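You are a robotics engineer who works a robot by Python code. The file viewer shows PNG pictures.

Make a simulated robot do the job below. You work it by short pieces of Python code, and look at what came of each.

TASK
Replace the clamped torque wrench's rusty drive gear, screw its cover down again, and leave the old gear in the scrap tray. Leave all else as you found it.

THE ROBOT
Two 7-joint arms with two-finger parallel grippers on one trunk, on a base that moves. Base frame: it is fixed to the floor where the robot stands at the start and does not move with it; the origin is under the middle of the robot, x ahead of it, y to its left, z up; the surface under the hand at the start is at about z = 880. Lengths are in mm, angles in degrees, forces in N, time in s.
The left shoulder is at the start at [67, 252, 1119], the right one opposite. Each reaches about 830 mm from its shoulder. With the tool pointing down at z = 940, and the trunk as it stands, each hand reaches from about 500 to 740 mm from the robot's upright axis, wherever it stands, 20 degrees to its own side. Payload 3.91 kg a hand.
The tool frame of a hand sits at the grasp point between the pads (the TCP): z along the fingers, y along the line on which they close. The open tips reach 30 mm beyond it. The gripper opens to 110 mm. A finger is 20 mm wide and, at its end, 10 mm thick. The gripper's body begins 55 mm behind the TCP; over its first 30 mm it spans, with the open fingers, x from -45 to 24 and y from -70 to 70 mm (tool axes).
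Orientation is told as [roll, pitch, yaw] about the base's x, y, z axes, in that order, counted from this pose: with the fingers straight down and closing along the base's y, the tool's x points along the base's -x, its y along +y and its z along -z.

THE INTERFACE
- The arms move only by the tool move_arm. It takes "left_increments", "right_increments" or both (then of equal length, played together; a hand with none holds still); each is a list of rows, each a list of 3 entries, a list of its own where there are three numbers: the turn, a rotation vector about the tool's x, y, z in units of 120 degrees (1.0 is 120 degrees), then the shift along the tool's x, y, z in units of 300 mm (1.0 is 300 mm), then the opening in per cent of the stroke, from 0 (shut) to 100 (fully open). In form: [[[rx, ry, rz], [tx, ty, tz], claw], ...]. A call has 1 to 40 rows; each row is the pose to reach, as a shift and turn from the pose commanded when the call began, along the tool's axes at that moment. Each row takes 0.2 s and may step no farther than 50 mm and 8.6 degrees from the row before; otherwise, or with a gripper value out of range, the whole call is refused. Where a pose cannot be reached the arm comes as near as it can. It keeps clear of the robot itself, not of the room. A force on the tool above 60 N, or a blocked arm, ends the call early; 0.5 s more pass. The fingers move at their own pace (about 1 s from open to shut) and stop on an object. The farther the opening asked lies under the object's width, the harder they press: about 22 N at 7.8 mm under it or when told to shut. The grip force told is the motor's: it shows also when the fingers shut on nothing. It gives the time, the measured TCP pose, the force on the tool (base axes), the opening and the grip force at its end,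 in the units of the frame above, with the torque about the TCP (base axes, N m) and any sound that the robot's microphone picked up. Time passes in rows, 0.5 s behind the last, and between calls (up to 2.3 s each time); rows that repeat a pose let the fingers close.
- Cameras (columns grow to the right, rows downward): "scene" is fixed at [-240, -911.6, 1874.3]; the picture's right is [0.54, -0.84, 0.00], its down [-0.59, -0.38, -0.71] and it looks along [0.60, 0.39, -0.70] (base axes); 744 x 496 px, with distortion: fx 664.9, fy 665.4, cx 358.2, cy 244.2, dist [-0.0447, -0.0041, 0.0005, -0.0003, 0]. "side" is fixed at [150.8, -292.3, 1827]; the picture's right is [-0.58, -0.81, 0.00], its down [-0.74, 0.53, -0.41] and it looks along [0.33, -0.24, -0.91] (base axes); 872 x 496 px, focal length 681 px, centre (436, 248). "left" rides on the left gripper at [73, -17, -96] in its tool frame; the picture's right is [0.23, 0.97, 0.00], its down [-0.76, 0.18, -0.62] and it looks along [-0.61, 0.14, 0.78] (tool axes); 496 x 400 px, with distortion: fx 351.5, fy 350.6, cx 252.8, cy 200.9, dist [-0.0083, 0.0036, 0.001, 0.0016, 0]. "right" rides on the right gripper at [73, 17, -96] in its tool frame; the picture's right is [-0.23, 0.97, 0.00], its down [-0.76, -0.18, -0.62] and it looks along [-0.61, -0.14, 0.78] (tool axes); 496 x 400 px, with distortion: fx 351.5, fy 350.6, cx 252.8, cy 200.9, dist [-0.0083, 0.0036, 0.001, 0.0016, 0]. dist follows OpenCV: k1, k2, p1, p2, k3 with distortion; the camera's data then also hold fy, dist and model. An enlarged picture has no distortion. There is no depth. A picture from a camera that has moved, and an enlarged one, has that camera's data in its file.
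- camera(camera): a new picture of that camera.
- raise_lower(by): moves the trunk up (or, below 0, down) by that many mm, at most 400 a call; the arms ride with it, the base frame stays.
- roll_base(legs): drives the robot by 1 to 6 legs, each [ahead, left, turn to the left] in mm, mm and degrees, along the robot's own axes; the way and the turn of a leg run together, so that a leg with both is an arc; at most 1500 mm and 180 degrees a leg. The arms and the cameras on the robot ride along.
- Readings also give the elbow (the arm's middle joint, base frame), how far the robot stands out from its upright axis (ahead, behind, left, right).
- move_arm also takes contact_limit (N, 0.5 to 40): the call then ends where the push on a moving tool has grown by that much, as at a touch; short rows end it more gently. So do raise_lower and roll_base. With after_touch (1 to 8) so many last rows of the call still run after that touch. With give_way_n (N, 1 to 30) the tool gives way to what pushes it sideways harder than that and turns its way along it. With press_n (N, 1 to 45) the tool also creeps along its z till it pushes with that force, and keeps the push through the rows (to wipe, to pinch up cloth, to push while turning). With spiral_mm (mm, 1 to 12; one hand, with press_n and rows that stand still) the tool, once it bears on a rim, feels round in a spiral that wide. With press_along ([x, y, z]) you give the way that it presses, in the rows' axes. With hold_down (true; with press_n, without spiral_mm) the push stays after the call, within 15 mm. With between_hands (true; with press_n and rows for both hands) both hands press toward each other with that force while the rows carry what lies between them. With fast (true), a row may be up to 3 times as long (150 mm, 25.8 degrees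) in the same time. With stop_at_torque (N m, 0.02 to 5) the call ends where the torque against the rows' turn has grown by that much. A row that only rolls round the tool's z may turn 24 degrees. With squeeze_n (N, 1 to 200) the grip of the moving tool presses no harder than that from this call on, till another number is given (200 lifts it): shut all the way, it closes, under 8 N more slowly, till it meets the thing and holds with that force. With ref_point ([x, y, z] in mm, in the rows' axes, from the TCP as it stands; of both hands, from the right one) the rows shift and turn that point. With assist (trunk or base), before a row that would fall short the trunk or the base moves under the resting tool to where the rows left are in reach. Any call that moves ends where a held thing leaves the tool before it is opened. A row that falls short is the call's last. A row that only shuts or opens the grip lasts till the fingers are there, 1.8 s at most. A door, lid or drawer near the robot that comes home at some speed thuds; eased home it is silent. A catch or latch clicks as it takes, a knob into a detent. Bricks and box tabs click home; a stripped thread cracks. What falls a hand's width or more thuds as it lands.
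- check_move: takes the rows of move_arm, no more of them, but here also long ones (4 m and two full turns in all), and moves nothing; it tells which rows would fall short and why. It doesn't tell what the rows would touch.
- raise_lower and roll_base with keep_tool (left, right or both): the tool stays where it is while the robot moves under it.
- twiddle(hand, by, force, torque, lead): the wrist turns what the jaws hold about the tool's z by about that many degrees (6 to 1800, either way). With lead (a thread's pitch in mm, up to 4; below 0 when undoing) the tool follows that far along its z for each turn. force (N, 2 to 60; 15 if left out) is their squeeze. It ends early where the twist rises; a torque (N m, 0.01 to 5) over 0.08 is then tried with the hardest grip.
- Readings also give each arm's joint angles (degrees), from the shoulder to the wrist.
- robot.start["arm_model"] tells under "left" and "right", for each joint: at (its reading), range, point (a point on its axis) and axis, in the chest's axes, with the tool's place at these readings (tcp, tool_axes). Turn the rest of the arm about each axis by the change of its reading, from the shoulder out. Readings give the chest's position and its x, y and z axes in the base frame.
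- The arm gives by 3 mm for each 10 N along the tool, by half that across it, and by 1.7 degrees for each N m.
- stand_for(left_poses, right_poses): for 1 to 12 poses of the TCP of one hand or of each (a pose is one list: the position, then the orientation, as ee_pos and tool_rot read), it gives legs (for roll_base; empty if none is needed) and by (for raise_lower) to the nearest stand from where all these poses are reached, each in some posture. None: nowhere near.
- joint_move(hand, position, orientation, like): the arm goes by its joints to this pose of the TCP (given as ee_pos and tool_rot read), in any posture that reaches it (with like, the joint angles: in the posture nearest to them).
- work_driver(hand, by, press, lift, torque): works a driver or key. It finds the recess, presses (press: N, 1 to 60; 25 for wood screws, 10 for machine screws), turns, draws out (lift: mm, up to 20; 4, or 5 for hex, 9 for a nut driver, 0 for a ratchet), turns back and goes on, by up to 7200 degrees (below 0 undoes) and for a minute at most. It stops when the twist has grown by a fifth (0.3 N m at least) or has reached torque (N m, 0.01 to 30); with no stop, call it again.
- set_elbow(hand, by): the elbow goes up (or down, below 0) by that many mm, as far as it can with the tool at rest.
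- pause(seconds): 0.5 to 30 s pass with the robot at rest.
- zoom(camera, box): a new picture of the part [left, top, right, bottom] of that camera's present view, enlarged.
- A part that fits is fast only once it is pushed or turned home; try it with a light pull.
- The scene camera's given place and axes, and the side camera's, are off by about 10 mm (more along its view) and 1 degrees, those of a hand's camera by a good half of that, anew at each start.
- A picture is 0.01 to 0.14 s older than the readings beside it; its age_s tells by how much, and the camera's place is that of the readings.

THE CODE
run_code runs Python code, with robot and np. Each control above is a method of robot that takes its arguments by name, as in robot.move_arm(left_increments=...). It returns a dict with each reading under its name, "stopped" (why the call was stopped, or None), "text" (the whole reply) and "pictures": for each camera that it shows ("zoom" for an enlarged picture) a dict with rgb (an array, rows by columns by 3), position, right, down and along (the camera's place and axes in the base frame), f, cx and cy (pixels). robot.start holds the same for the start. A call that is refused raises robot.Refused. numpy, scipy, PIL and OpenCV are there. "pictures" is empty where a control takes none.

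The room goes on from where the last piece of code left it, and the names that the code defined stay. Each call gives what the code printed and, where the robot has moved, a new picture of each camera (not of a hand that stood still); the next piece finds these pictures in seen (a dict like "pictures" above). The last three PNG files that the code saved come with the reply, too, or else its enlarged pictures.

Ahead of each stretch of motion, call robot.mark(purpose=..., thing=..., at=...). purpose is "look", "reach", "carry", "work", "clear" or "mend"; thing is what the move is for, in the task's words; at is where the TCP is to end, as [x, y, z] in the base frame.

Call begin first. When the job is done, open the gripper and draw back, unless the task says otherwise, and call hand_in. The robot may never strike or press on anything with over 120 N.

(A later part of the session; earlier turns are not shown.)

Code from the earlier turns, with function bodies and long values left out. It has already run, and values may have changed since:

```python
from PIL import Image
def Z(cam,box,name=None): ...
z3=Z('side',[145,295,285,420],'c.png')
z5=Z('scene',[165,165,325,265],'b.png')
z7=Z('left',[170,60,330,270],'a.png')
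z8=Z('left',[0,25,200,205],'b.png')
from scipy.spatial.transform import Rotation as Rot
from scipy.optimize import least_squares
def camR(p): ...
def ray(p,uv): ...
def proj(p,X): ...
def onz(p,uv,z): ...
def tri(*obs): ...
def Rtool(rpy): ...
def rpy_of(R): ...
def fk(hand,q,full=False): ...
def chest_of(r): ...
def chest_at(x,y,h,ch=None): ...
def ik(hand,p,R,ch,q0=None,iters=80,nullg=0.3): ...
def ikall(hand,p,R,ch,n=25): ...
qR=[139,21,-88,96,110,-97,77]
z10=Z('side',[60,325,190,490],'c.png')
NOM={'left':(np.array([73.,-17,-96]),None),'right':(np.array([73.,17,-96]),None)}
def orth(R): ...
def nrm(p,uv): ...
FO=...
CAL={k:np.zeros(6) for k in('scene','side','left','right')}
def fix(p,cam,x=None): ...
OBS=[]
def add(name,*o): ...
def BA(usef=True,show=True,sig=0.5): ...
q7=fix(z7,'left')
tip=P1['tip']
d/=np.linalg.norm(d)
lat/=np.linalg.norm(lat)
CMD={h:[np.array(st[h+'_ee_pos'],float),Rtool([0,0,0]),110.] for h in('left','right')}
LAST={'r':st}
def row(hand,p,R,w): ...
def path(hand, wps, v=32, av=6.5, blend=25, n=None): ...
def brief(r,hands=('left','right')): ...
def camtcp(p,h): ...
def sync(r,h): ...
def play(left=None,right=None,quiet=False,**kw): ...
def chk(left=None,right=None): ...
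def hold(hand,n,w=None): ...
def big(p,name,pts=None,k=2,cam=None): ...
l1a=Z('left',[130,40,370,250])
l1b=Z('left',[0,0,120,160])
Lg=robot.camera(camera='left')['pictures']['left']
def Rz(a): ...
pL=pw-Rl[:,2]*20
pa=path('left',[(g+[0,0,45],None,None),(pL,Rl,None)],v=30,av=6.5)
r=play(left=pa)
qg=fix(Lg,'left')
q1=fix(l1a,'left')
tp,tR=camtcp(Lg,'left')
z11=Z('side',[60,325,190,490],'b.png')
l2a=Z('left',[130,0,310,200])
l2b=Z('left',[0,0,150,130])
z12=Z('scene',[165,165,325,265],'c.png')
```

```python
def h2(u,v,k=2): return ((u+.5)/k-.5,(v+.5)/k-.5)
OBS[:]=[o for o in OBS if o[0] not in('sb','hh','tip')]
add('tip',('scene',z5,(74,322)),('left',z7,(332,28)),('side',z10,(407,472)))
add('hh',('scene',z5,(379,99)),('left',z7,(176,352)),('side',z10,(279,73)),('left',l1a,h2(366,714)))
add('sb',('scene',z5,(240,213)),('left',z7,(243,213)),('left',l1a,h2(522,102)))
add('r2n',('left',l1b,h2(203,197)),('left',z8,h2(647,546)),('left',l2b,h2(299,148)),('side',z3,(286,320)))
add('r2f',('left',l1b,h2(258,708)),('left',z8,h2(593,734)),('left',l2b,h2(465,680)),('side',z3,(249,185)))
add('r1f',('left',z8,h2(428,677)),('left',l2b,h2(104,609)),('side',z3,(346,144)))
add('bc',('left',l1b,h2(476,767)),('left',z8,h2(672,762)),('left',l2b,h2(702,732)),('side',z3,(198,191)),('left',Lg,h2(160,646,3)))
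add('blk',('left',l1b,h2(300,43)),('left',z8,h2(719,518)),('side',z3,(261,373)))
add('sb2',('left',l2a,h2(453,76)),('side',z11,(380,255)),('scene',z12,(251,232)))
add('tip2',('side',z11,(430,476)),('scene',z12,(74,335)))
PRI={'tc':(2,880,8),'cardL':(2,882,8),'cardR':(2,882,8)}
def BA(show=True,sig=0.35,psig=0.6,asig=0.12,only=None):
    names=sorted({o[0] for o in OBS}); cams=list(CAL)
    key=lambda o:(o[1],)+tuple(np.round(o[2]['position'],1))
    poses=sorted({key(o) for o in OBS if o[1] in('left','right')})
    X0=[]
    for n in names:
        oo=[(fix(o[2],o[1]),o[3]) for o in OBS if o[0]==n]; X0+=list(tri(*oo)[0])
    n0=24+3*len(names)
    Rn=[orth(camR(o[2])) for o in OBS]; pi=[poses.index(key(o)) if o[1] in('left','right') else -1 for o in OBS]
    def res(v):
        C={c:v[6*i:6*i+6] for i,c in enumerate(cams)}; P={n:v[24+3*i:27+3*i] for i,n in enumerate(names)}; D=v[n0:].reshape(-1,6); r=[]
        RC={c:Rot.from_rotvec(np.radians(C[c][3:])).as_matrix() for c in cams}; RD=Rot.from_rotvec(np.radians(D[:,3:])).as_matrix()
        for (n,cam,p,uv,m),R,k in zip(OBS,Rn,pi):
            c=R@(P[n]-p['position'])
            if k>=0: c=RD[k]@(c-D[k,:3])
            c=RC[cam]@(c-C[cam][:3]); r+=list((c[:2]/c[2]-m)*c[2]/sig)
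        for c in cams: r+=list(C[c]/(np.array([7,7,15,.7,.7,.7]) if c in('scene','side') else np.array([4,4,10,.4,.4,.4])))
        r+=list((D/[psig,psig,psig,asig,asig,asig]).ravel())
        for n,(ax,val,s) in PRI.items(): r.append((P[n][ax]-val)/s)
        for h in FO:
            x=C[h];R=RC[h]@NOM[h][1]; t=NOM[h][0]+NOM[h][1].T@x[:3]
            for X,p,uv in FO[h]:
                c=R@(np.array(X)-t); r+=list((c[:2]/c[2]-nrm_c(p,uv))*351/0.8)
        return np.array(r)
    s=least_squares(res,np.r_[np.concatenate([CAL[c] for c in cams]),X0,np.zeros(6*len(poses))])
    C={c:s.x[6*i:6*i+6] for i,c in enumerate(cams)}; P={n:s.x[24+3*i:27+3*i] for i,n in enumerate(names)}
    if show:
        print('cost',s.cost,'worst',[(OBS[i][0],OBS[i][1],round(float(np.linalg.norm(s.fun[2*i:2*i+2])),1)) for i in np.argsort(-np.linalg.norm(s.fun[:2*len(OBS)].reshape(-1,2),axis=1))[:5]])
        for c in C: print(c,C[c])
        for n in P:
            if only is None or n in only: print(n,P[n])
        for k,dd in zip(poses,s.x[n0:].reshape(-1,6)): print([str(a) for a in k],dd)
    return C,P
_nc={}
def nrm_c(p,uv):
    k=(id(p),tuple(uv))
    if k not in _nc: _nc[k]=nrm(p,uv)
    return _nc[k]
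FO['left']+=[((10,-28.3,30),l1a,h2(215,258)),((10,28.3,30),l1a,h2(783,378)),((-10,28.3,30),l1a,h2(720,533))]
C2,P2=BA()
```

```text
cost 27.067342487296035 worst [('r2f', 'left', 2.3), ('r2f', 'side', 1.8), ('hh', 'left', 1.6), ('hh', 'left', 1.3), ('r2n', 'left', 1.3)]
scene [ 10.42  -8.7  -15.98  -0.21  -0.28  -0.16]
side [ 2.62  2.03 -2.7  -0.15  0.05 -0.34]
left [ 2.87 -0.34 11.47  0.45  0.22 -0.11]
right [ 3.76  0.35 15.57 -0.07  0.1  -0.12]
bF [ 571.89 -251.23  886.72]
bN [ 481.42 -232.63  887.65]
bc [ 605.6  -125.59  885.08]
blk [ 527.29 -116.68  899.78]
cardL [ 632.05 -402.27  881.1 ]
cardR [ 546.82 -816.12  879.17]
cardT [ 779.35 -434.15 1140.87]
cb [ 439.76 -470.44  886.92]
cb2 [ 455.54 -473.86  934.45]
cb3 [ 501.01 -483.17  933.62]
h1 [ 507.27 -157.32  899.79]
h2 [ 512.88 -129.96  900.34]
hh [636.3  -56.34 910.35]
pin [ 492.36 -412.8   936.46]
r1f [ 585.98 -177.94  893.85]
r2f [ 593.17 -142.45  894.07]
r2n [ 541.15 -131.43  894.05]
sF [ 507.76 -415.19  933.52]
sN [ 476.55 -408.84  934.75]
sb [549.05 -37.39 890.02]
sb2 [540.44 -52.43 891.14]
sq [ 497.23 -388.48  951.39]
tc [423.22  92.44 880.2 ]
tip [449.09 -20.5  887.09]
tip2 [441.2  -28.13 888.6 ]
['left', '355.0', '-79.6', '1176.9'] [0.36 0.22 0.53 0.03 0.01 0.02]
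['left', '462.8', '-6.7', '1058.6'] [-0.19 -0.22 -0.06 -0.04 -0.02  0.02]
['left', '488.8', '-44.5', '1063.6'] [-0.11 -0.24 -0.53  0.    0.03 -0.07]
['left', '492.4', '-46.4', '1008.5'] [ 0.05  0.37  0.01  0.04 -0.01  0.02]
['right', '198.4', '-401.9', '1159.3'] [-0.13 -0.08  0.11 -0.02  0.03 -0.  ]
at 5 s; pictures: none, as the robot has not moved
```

```python
CAL.update(C2)
d2=P2['sb2']-P2['tip2']; d2/=np.linalg.norm(d2); yw=np.degrees(np.arctan2(d2[1],d2[0])); g=P2['tip2']+d2*138; print(yw,g)
lat2=np.cross([0,0,1],d2)
big(l2a,'a.png',[P2['tip2']+d2*s+lat2*w for s in range(100,211,10) for w in(-15,0,15)],cam='left')
CMD['left'][2]=0
robot.mark(purpose='mend',thing='screwdriver',at=[g[0],g[1],908])
pa=path('left',[([g[0],g[1],955],Rtool([0,0,yw]),52),([g[0],g[1],918],None,52)],v=18,av=5,blend=12)
r=play(left=pa)
```

```text
-13.759390111913694 [575.19 -60.94 892.04]
left pos [574.9, -56.5, 918.6] rot [-0.6, 0.0, -13.7] F [0.6, -0.3, 0.5] T [0.0, 0.01, 0.02] w 52.0 g 0.0 q [117.3, -4.6, -90.4, 55.6, -90.2, 88.8, -133.5]
   cmd [575.19 -60.94 918.  ] [  0.     0.   -13.76] 
stopped: None | t 7.2 | ["left joints allow a turn about the tool's z of: [30.0, -300.0]"]
at 7 s; pictures: scene, left, side, a.png
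```

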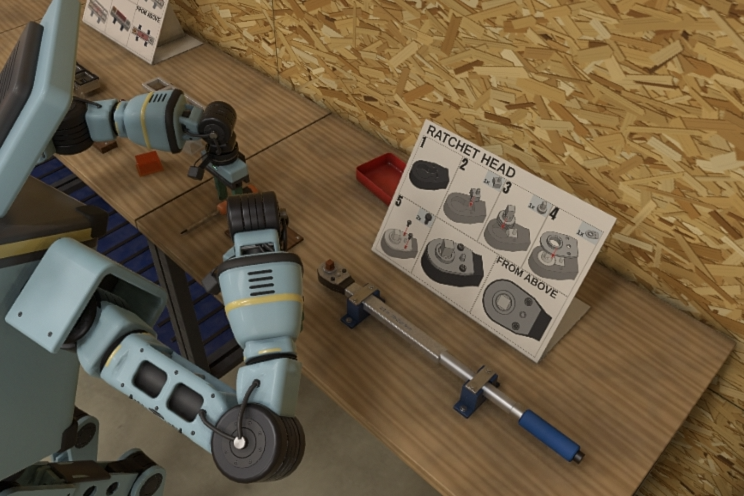

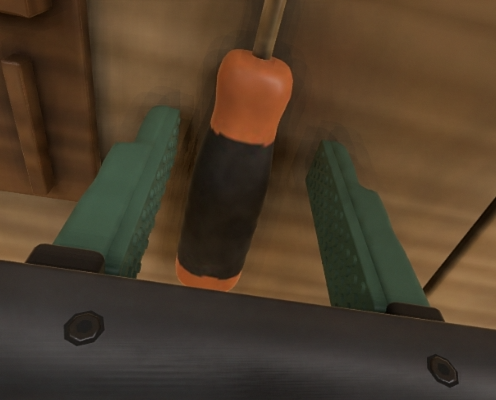

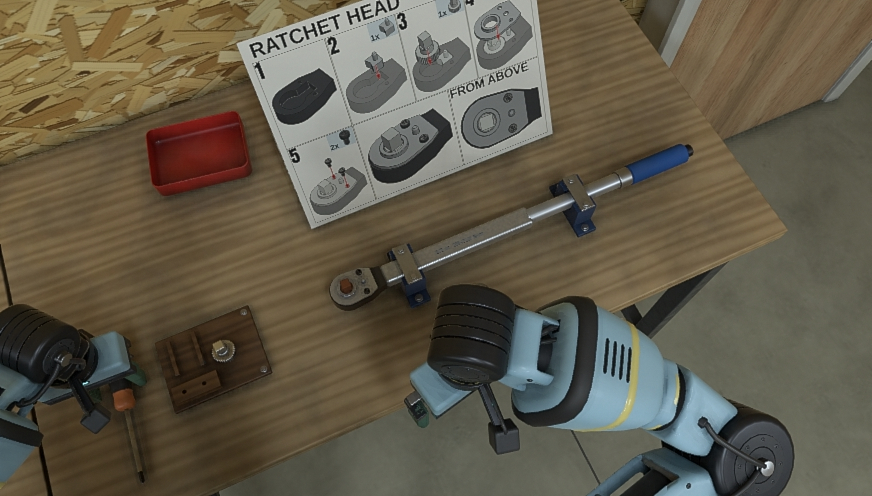

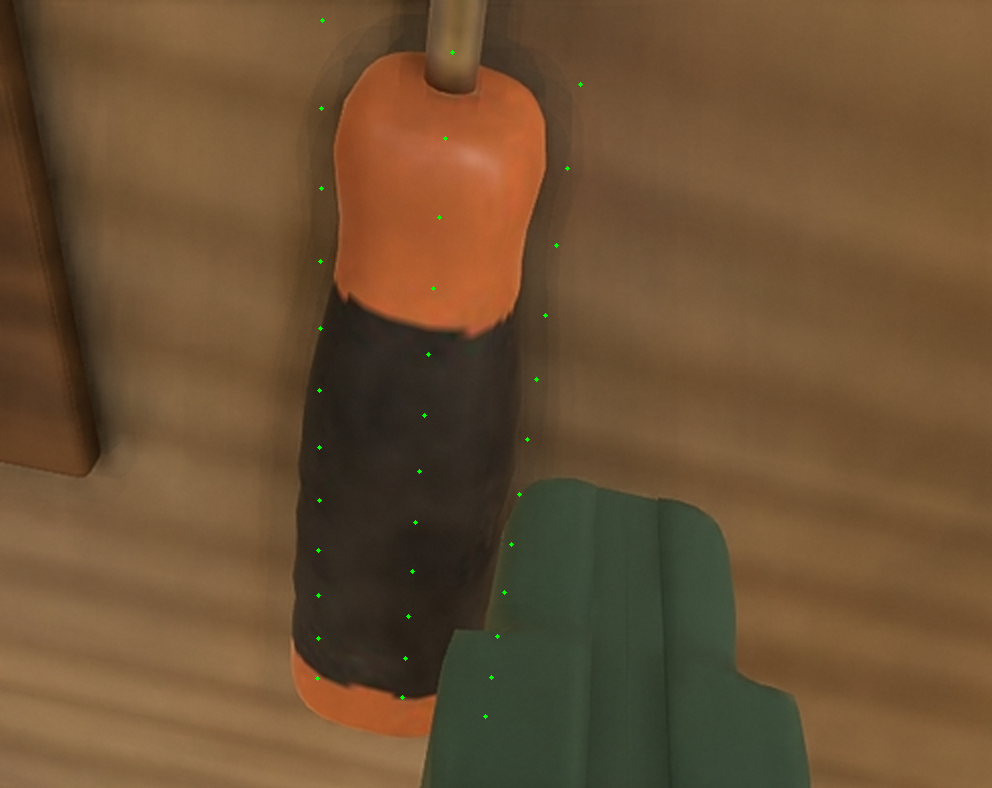

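```python
L3=seen['left']; tp,tR=camtcp(L3,'left'); print(tp,rpy_of(tR))
l3a=Z('left',[130,30,370,300]); 
big(l3a,'a.png',[tp+tR@np.array([x,y,26]) for x in range(-70,50,10) for y in(-15,0,15)],cam='left')
l3b=Z('left',[0,0,150,220]); big(l3b,'b.png')
```

```text
[577.18 -57.01 918.03] [ -0.45  -0.13 -13.67]
at 7 s; pictures: a.png, b.png
```

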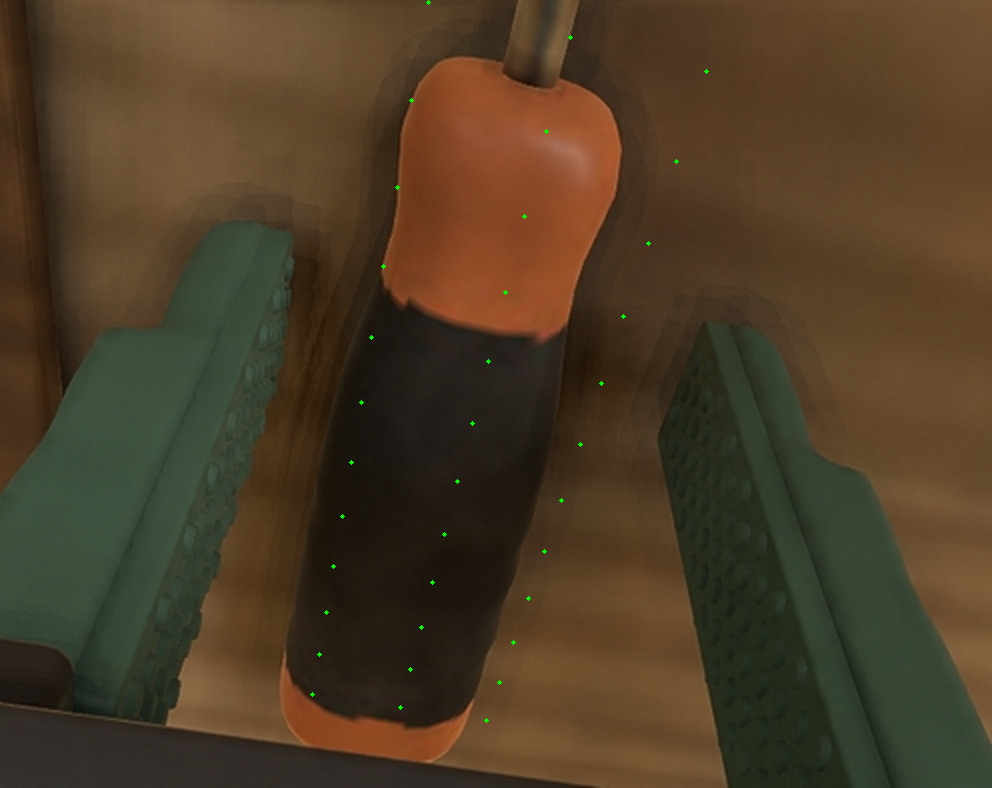

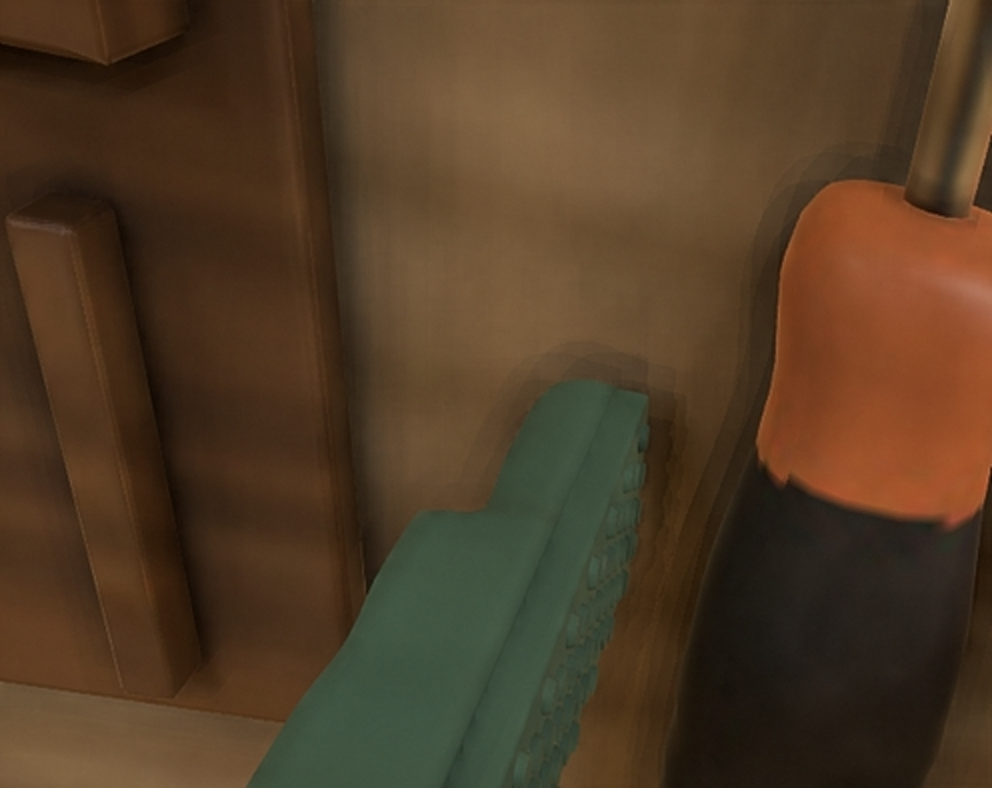

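```python
CMD['left'][0]=np.array([576.2,-56.8,918.3]); CMD['left'][1]=Rtool([-0.5,-0.07,-13.7])
g=CMD['left'][0]+CMD['left'][1]@np.array([0,-3.8,0]); Rg=Rtool([0,0,-14.3])
pa=[(np.array([g[0],g[1],z]),Rg,52) for z in (914,911,909,907,905,903,901,899,897)]
r=play(left=pa,contact_limit=2.5)
```

```text
left pos [572.8, -61.5, 909.4] rot [0.2, 0.0, -14.2] F [0.7, 0.1, 0.2] T [-0.01, 0.0, -0.01] w 51.9 g 0.0 q [116.7, -5.8, -91.1, 54.4, -90.8, 88.4, -134.0]
   cmd [572.8 -61.5 909.4] [  0.2   0.  -14.2] 
stopped: stopped in row 4 (left hand): the force on the tool changed by as much as was asked; the commanded pose now lies on the row's line, as far along as the tool got | t 8.6 | ["left joints allow a turn about the tool's z of: [30.0, -300.0]", "stopped in row 4 (left hand): the force on the tool changed by as much as was asked; the commanded pose now lies on the row's line, as far along as the tool got"]
at 9 s; pictures: scene, left, side
```

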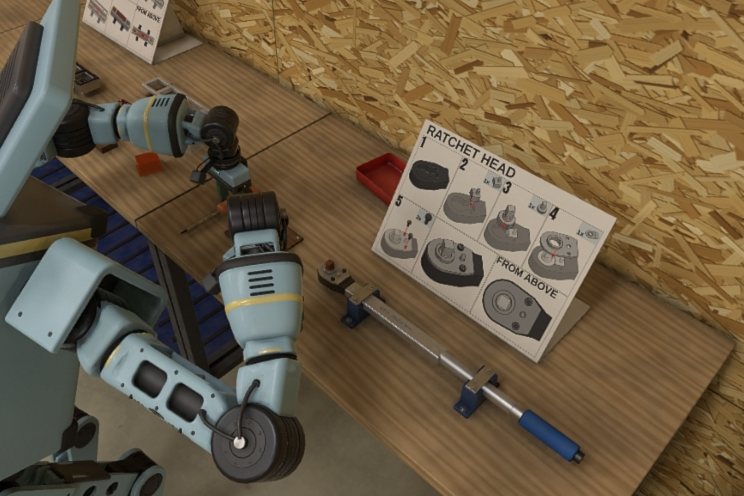

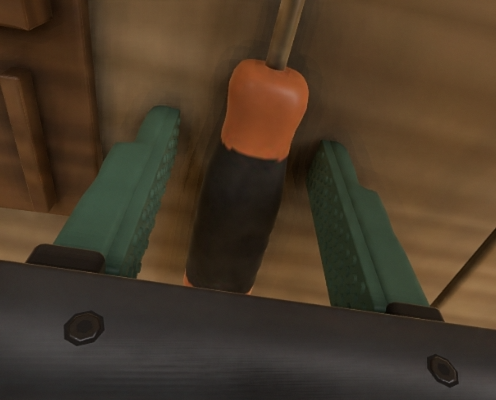

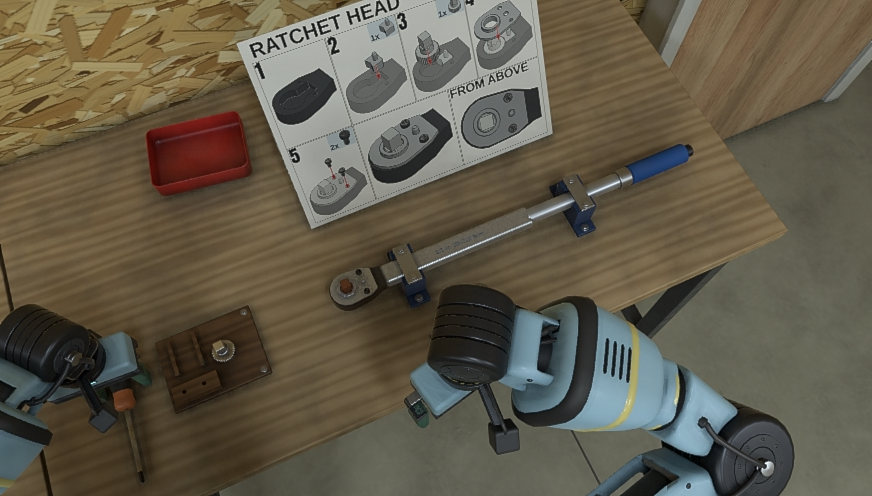

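```python
print(camtcp(seen['left'],'left')[0],g)
CMD['left']=[np.array([g[0],g[1],909.6]),Rg,52]
g2=np.array([g[0],g[1],910.6]); DRV_GRASP2=(g2.copy(),Rg)
r=play(left=[(g2,Rg,40),(g2,Rg,0),(g2,Rg,0)])
Lg2=robot.camera(camera='left')['pictures']['left']
robot.mark(purpose='carry',thing='screwdriver',at=list(g2+[0,0,22]))
r=play(left=[(g2+[0,0,z],Rg,0) for z in(3,8,14,20,22)])
Image.fromarray(Lg2['rgb']).save('a.png')
```

```text
[575.83 -60.3  909.92] [575.3  -60.49 918.33]
left pos [575.4, -62.2, 910.1] rot [0.2, 0.0, -14.2] F [0.4, 0.6, 1.3] T [0.0, 0.01, 0.0] w 27.6 g 22.6 q [116.8, -5.8, -91.1, 54.3, -90.8, 88.5, -134.0]
   cmd [575.3  -60.49 910.6 ] [  0.    0.  -14.3] 
stopped: None | t 9.6 | ["left joints allow a turn about the tool's z of: [30.0, -300.0]"]
left pos [574.9, -63.0, 931.3] rot [0.2, 0.0, -14.2] F [0.0, -0.1, -0.5] T [0.0, -0.01, 0.01] w 27.6 g 22.1 q [118.7, -5.8, -90.0, 54.4, -89.8, 90.3, -134.0]
   cmd [575.3  -60.49 932.6 ] [  0.    0.  -14.3] 
stopped: None | t 10.9 | ["left joints allow a turn about the tool's z of: [30.0, -300.0]"]
at 11 s; pictures: scene, left, side, a.png
```

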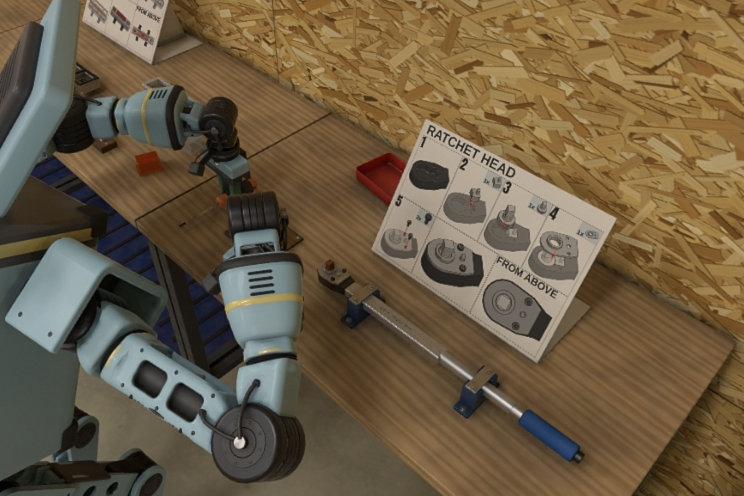

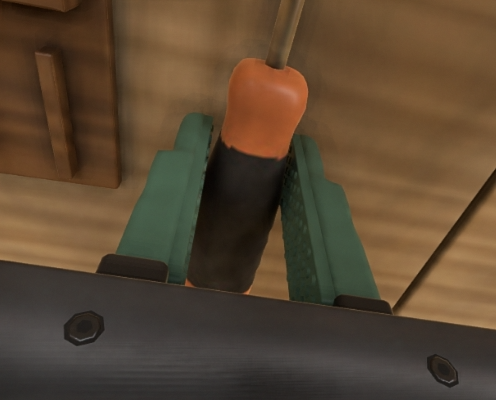

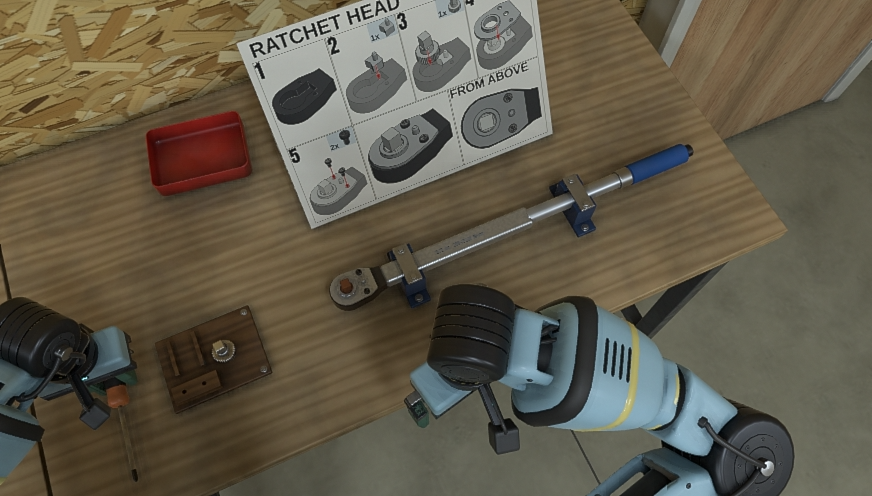

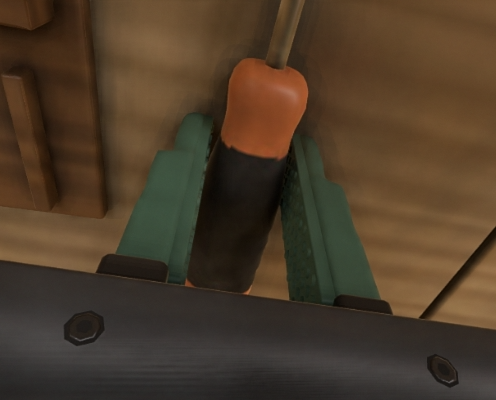

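```python
pw=Rz(16)@(np.array([515,-372,0.])-[15,-288,0])+[0,0,1110]
Rl=Rtool([0,-88,-73+16]); pL=pw-Rl[:,2]*17
g=CMD['left'][0]
pa=path('left',[(g+[0,0,30],None,None),(pL,Rl,None)],v=24,av=5.5)
print(min((p+R@np.array([138,0,22]))[2] for p,R,w in pa),len(pa))
robot.mark(purpose='carry',thing='screwdriver',at=list(pL))
r=play(left=pa); print(r['left_elbow'],r['stands out'],r['chest position'])
```

```text
919.2317087969215 21
left pos [493.1, 68.5, 1110.4] rot [0.8, -87.8, -57.9] F [1.3, 0.3, -1.0] T [0.02, 0.03, 0.03] w 27.6 g 21.9 q [100.8, 55.1, -70.0, 130.5, -146.5, 20.6, -128.8]
   cmd [ 494.53   71.32 1110.59] [ -0. -88. -57.] 
stopped: None | t 15.5 | ["left joints allow a turn about the tool's z of: [60.0, -360.0]"]
[273.8, 510.5, 1063.0] [530.0, 297.0, 580.0, 654.0] [49.3, 0.4, 1128.9]
at 16 s; pictures: scene, left, side
```

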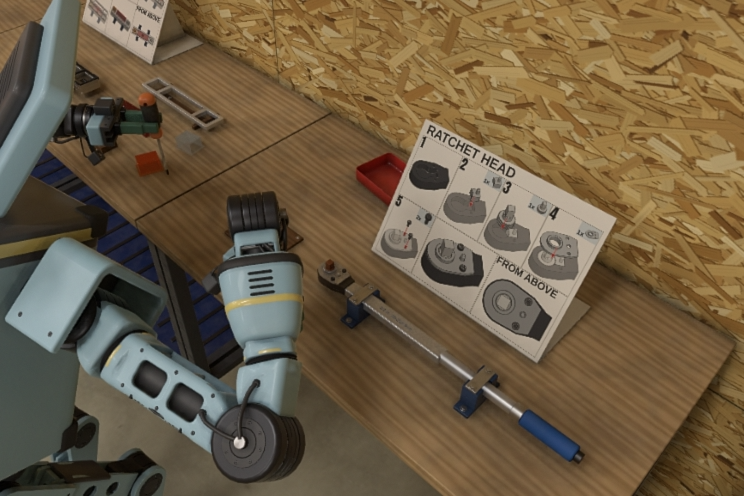

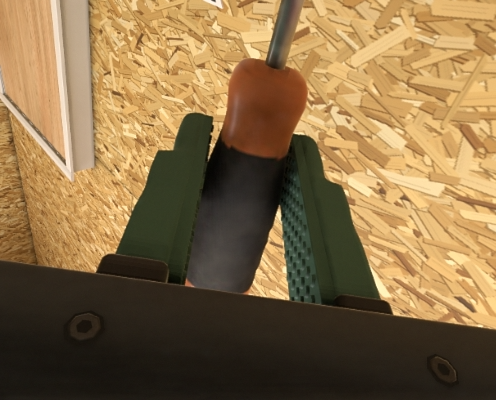

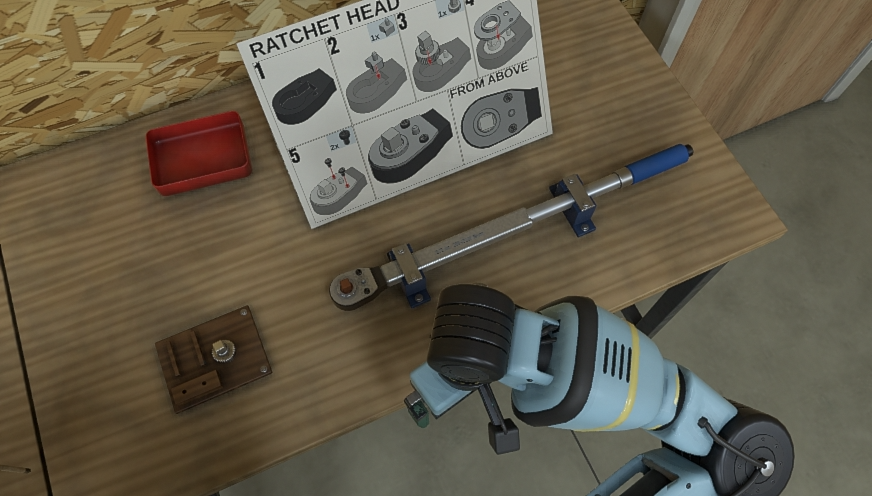

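```python
robot.mark(purpose='carry',thing='screwdriver',at=[510,-356,1110])
r0=LAST['r']
r=robot.roll_base(legs=[[55,-283,-16]]); LAST['r']=r
print(r['text'])
```

```text
time_s: 18.7
left_ee_pos: [508.3, -360.4, 1110.6]
left_tool_rot: [-0.4, -87.7, -72.7]
left_force: [0.2, -0.6, -1.5]
left_ft_torque: [0.0, 0.02, -0.03]
left_grip_width: 27.6
left_grip_force: 22.1
left_joint angles: [100.9, 55.1, -70.1, 130.4, -146.5, 20.7, -128.7]
left_elbow: [418.6, 123.3, 1065.0]
right_ee_pos: [158.3, -765.7, 1064.1]
right_tool_rot: [-0.1, 0.0, -16.1]
right_force: [0.5, 0.3, -0.5]
right_ft_torque: [0.0, 0.03, 0.01]
right_grip_width: 110.0
right_grip_force: 0.0
right_joint angles: [-32.1, 82.1, 93.7, 136.2, 112.5, -115.2, 43.2]
right_elbow: [-97.4, -868.2, 1112.0]
trunk travel left (down, up): [-383.0, 131.0]
robot x, y, heading: [17.1, -291.5, -16.1]
stands out: [530.0, 297.0, 580.0, 653.0]
chest position: [61.1, -303.0, 1127.3]
chest axes: [[0.8459, -0.2445, -0.4741], [0.2775, 0.9607, -0.0005], [0.4556, -0.1311, 0.8805]]
at 19 s; pictures: scene, right, left, side
```

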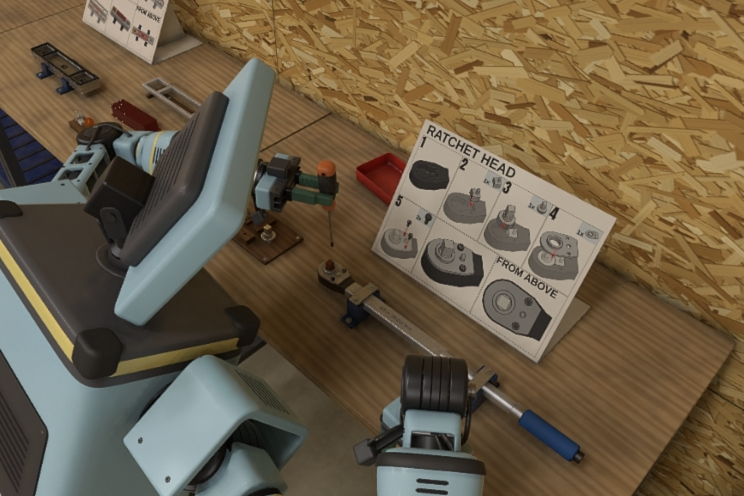

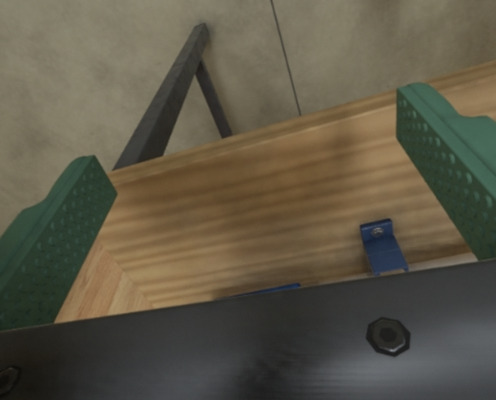

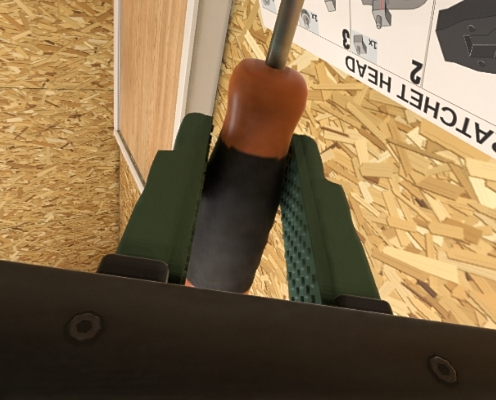

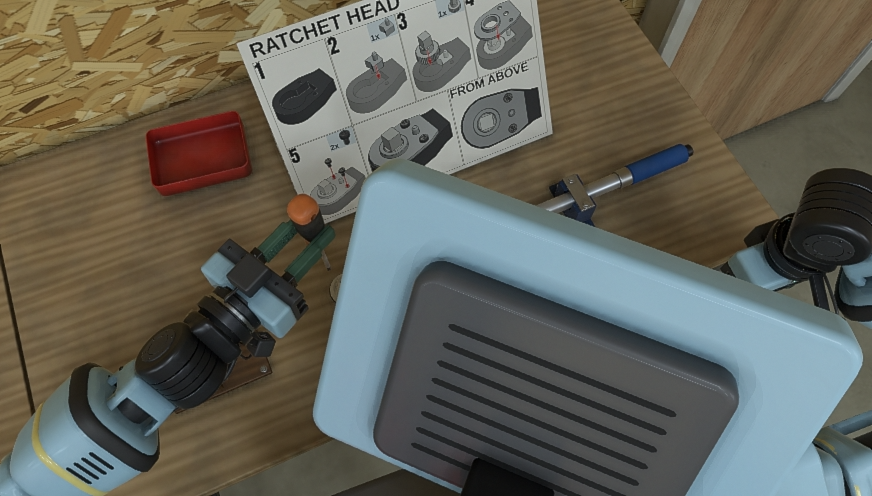

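```python
for h in('left','right'):
    tp,tR=camtcp(seen[h],h); CMD[h][0]=(tp+np.array(r[h+'_ee_pos']))/2
    CMD[h][1]=Rot.from_matrix([tR,Rtool(r[h+'_tool_rot'])]).mean().as_matrix(); print(h,tp,CMD[h][0],rpy_of(CMD[h][1]))
CH=chest_of(r); q0=np.array(r['right_joint angles'])
for tgt,yw in(([520,-500,1154],107),([470,-560,1154],90)):
    q1,e,ea,m=ik('right',tgt,Rtool([0,0,yw]),CH,q0=qR); print(q1,e,m)
    for t in np.linspace(0,1,9):
        p,R,pts,_=fk('right',q0+(q1-q0)*t,True); print('  ',(CH[0]+CH[1]@p).round(0),(CH[1]@R)[:,2],'elbow',(CH[0]+CH[1]@pts[3]).round(0))
zs=Z('side',[260,180,360,280],'a.png'); zc=Z('scene',[270,150,390,260],'b.png')
```

```text
left [ 508.69 -361.41 1111.74] [ 508.5  -360.9  1111.17] [  0.12 -87.77 -73.23]
right [ 159.03 -766.82 1063.56] [ 158.67 -766.26 1063.83] [ -0.08  -0.02 -16.12]
[ 143.1    13.23  -89.08   68.93  110.65 -104.44  -64.56] 1.9895196601282805e-13 10.557725530056317
   [ 157. -766. 1063.] [-0. -0. -1.] elbow [ -99. -867. 1112.]
   [ 161. -795. 1043.] [ 0.1   0.23 -0.97] elbow [-116. -855. 1059.]
   [ 191. -802. 1011.] [ 0.19  0.47 -0.86] elbow [ -93. -844.  996.]
   [ 255. -779.  987.] [ 0.21  0.67 -0.71] elbow [ -29. -835.  947.]
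   [ 337. -724.  990.] [ 0.11  0.79 -0.6 ] elbow [  63. -823.  933.]
   [ 411. -645. 1021.] [-0.04  0.8  -0.6 ] elbow [ 162. -804.  966.]
   [ 461. -563. 1061.] [-0.16  0.66 -0.74] elbow [ 243. -775. 1042.]
   [ 493. -507. 1100.] [-0.15  0.38 -0.91] elbow [ 286. -733. 1146.]
   [ 520. -500. 1154.] [ 0.  0. -1.] elbow [ 283. -678. 1257.]
[ 144.45   27.03  -88.93   84.51  112.5  -104.66  -45.46] 2.237927638478769e-13 10.343556139754526
   [ 157. -766. 1063.] [-0. -0. -1.] elbow [ -99. -867. 1112.]
   [ 163. -785. 1047.] [ 0.08  0.2  -0.98] elbow [-110. -858. 1067.]
   [ 191. -787. 1024.] [ 0.16  0.4  -0.9 ] elbow [ -89. -853. 1014.]
   [ 243. -767. 1009.] [ 0.18  0.58 -0.8 ] elbow [ -34. -848.  974.]
   [ 310. -724. 1015.] [ 0.11  0.69 -0.72] elbow [  44. -844.  962.]
   [ 371. -663. 1040.] [-0.    0.69 -0.72] elbow [ 130. -834.  990.]
   [ 416. -602. 1075.] [-0.09  0.57 -0.82] elbow [ 201. -816. 1057.]
   [ 447. -561. 1109.] [-0.09  0.33 -0.94] elbow [ 241. -787. 1151.]
   [ 470. -560. 1154.] [ 0. -0. -1.] elbow [ 241. -747. 1255.]
at 19 s; pictures: a.png, b.png
```

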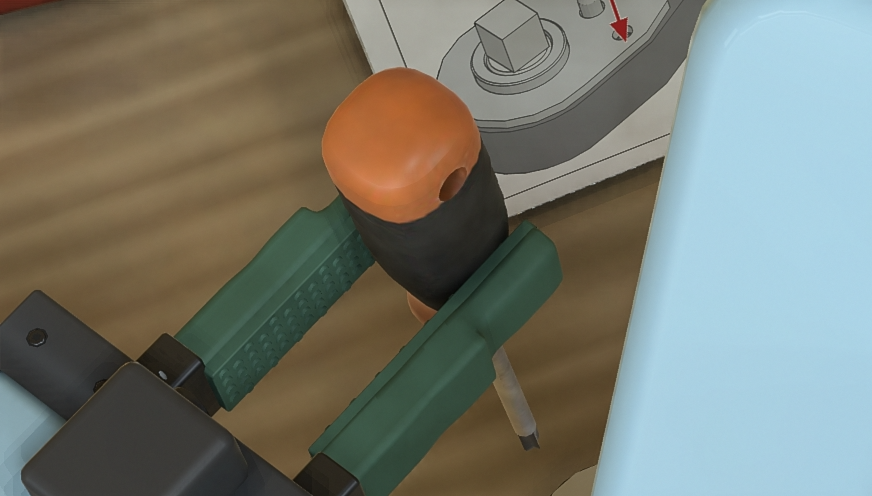

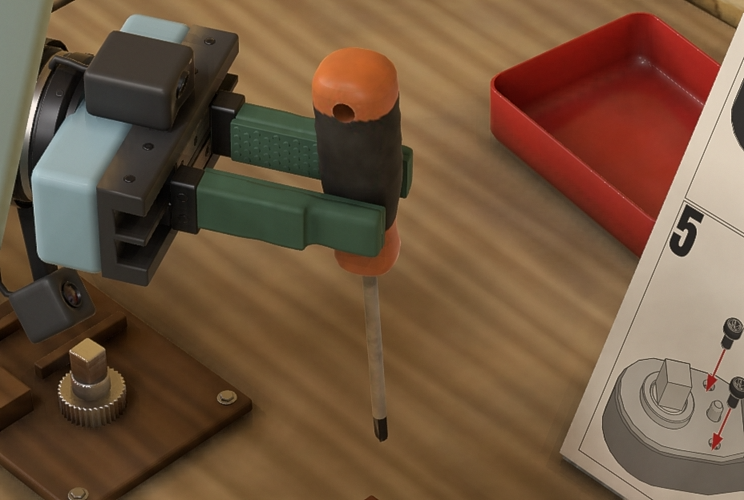

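```python
print('tip',tri((fix(zs,'side'),(533,447)),(fix(zc,'scene'),(382,440))))
print('hole',tri((fix(zs,'side'),(453,184)),(fix(zc,'scene'),(343,111))))
print('model tip',CMD['left'][0]+CMD['left'][1]@[138,0,22])
tgt=[490,-530,1154]
q1,e,ea,m=ik('right',tgt,Rtool([0,0,100]),CH,q0=qR); print(q1)
robot.mark(purpose='reach',thing='screwdriver',at=[514,-377,1154])
r=robot.joint_move(hand='right',position=tgt,orientation=[0,0,100],like=list(q1)); LAST['r']=r
CMD['right']=[np.array(tgt,float),Rtool([0,0,100]),110.]
print(r['text'])
```

```text
tip (array([ 518.59, -379.64,  969.64]), array([0.61, 0.61]))
hole (array([ 499.36, -379.81, 1163.03]), array([1.51, 1.51]))
model tip [ 513.33 -376.8   972.42]
[ 143.91   21.02  -88.91   78.88  111.99 -104.26  -55.23]
time_s: 26.1
left_ee_pos: [507.4, -361.4, 1110.1]
left_tool_rot: [0.5, -87.6, -73.7]
left_force: [0.0, -0.3, -0.8]
left_ft_torque: [-0.01, 0.02, -0.02]
left_grip_width: 27.6
left_grip_force: 22.2
left_joint angles: [101.5, 55.1, -70.2, 130.5, -146.2, 20.8, -128.7]
left_elbow: [420.7, 123.2, 1065.0]
right_ee_pos: [490.0, -531.0, 1154.2]
right_tool_rot: [-0.2, 0.0, 100.0]
right_force: [0.8, -0.2, 0.5]
right_ft_torque: [-0.01, 0.03, 0.0]
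right_grip_width: 110.0
right_grip_force: 0.0
right_joint angles: [141.6, 21.0, -84.6, 79.3, 109.2, -106.8, -53.9]
right_elbow: [265.7, -724.3, 1245.4]
trunk travel left (down, up): [-383.0, 131.0]
robot x, y, heading: [17.1, -291.8, -16.1]
stands out: [591.0, 298.0, 580.0, 413.0]
chest position: [63.0, -303.5, 1126.6]
chest axes: [[0.8444, -0.244, -0.4769], [0.2776, 0.9607, 0.0001], [0.4581, -0.1324, 0.879]]
at 26 s; pictures: scene, right, side
```

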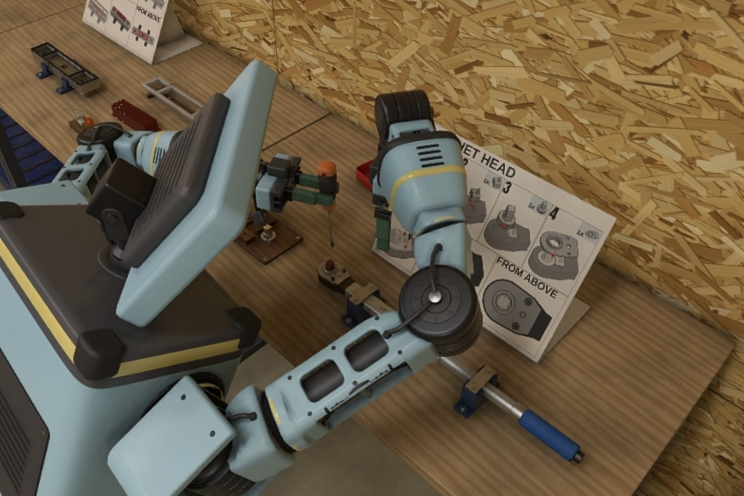

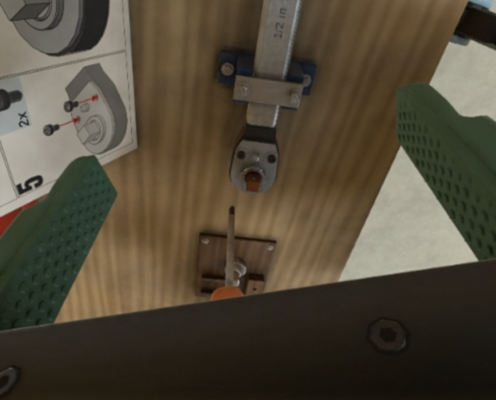

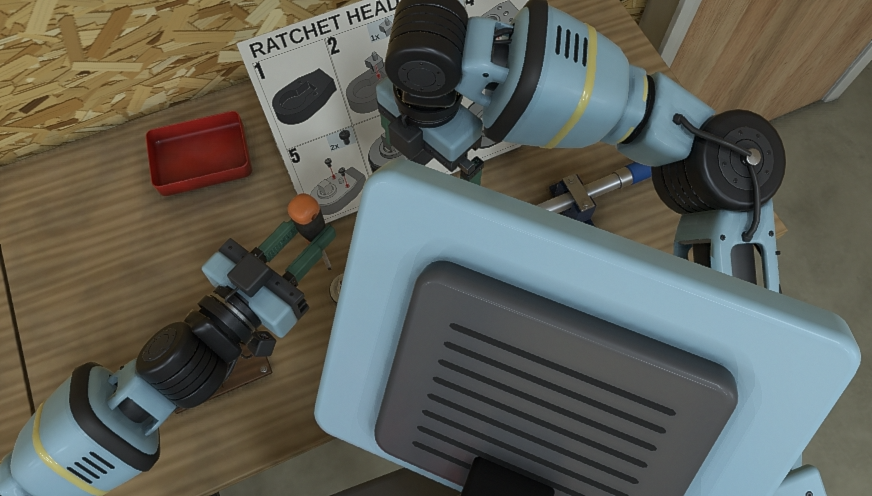

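```python
R1=seen['right']
r1a=Z('right',[195,110,315,220]); big(r1a,'a.png')
r1b=Z('right',[180,195,300,305]); big(r1b,'b.png')
zc2=Z('scene',[270,150,390,260]); zs2=Z('side',[260,180,360,280])
r1c=Z('right',[205,35,325,130]); big(r1c,'c.png')
```

```text
at 26 s; pictures: a.png, b.png, c.png
```

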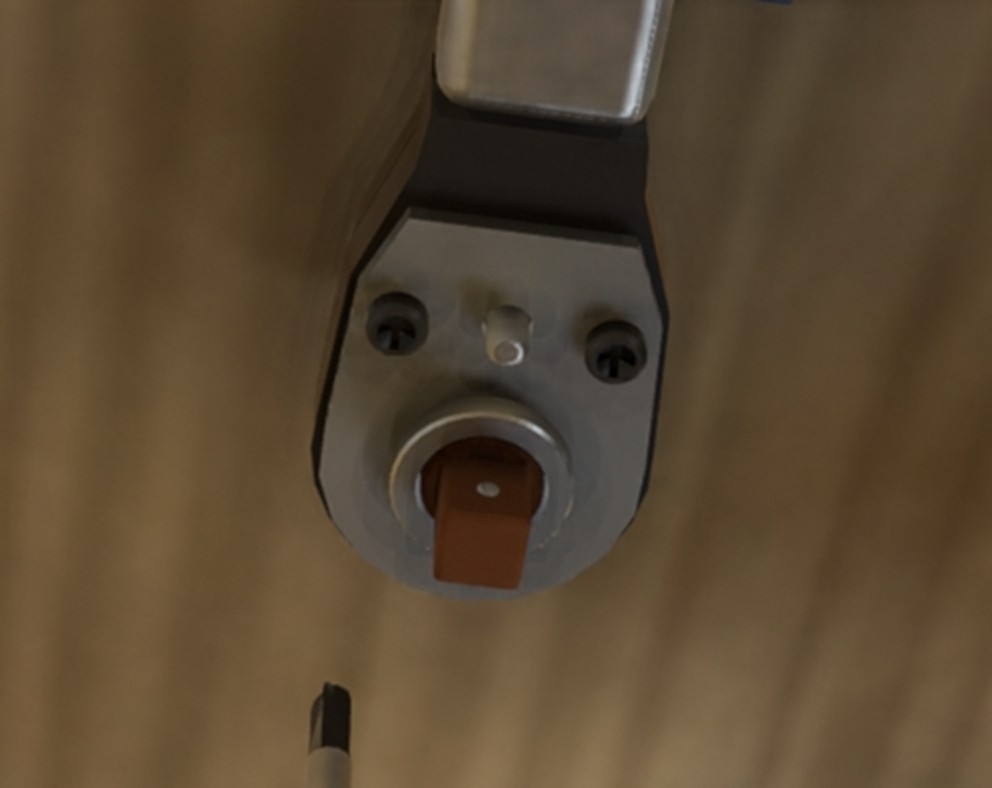

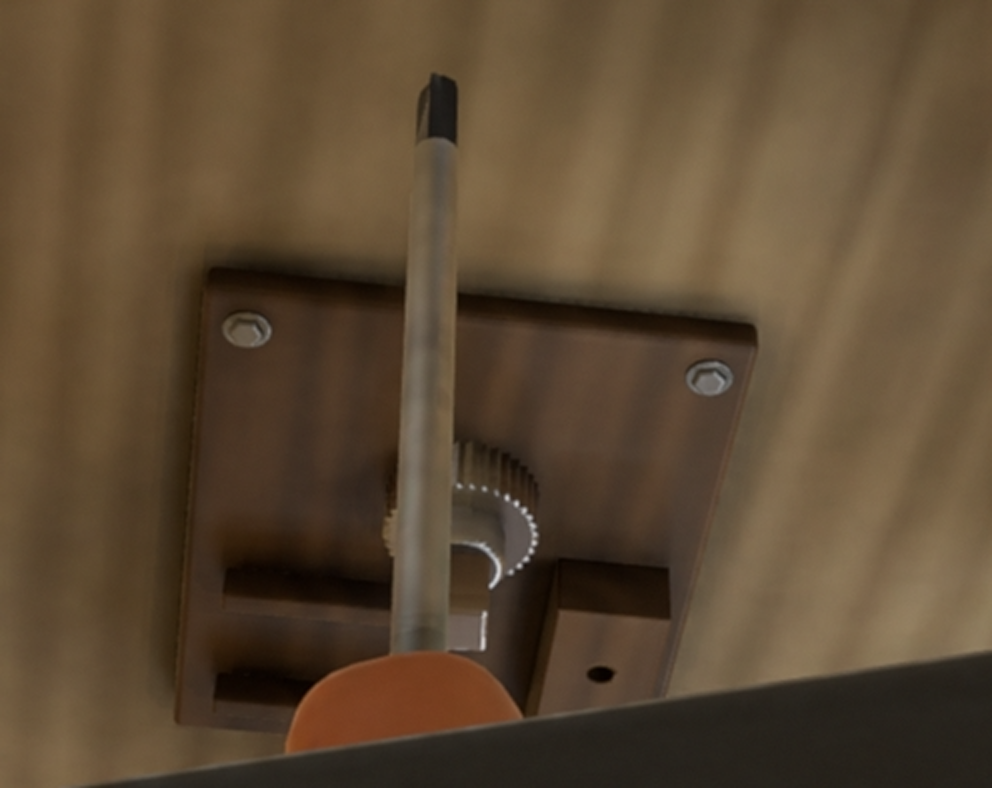

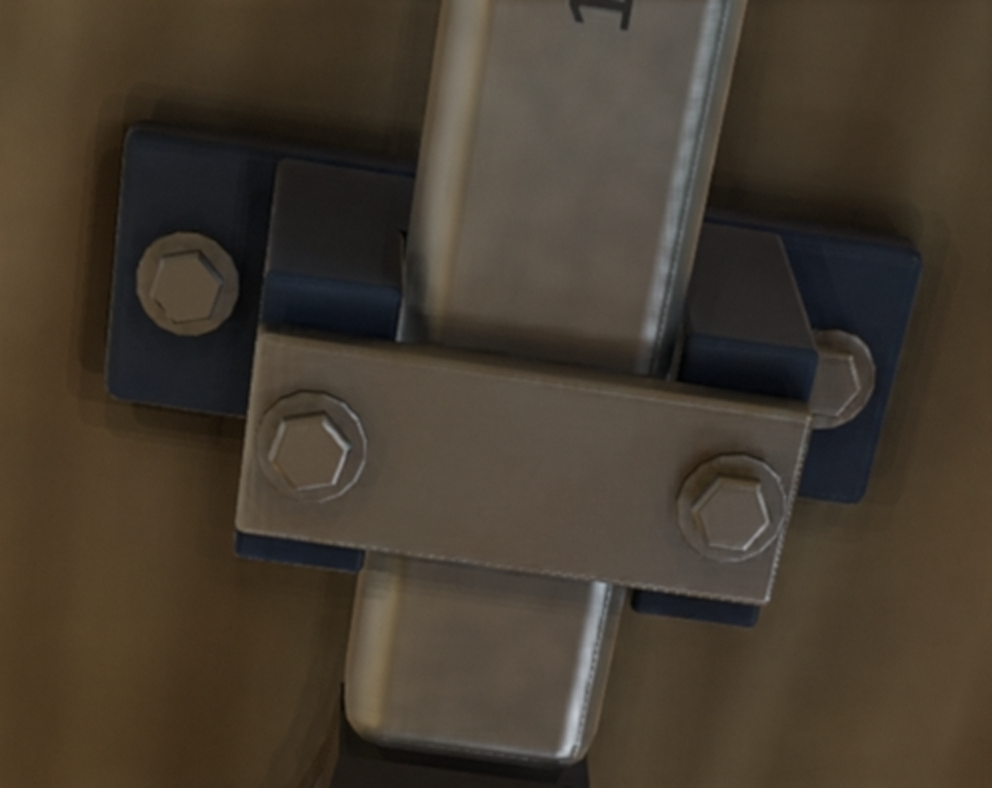

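```python
Image.fromarray(zc2['rgb']).save('a.png'); Image.fromarray(zs2['rgb']).save('b.png')
zb2=Z('scene',[228,200,318,270],'c.png')
```

```text
at 26 s; pictures: a.png, b.png, c.png
```

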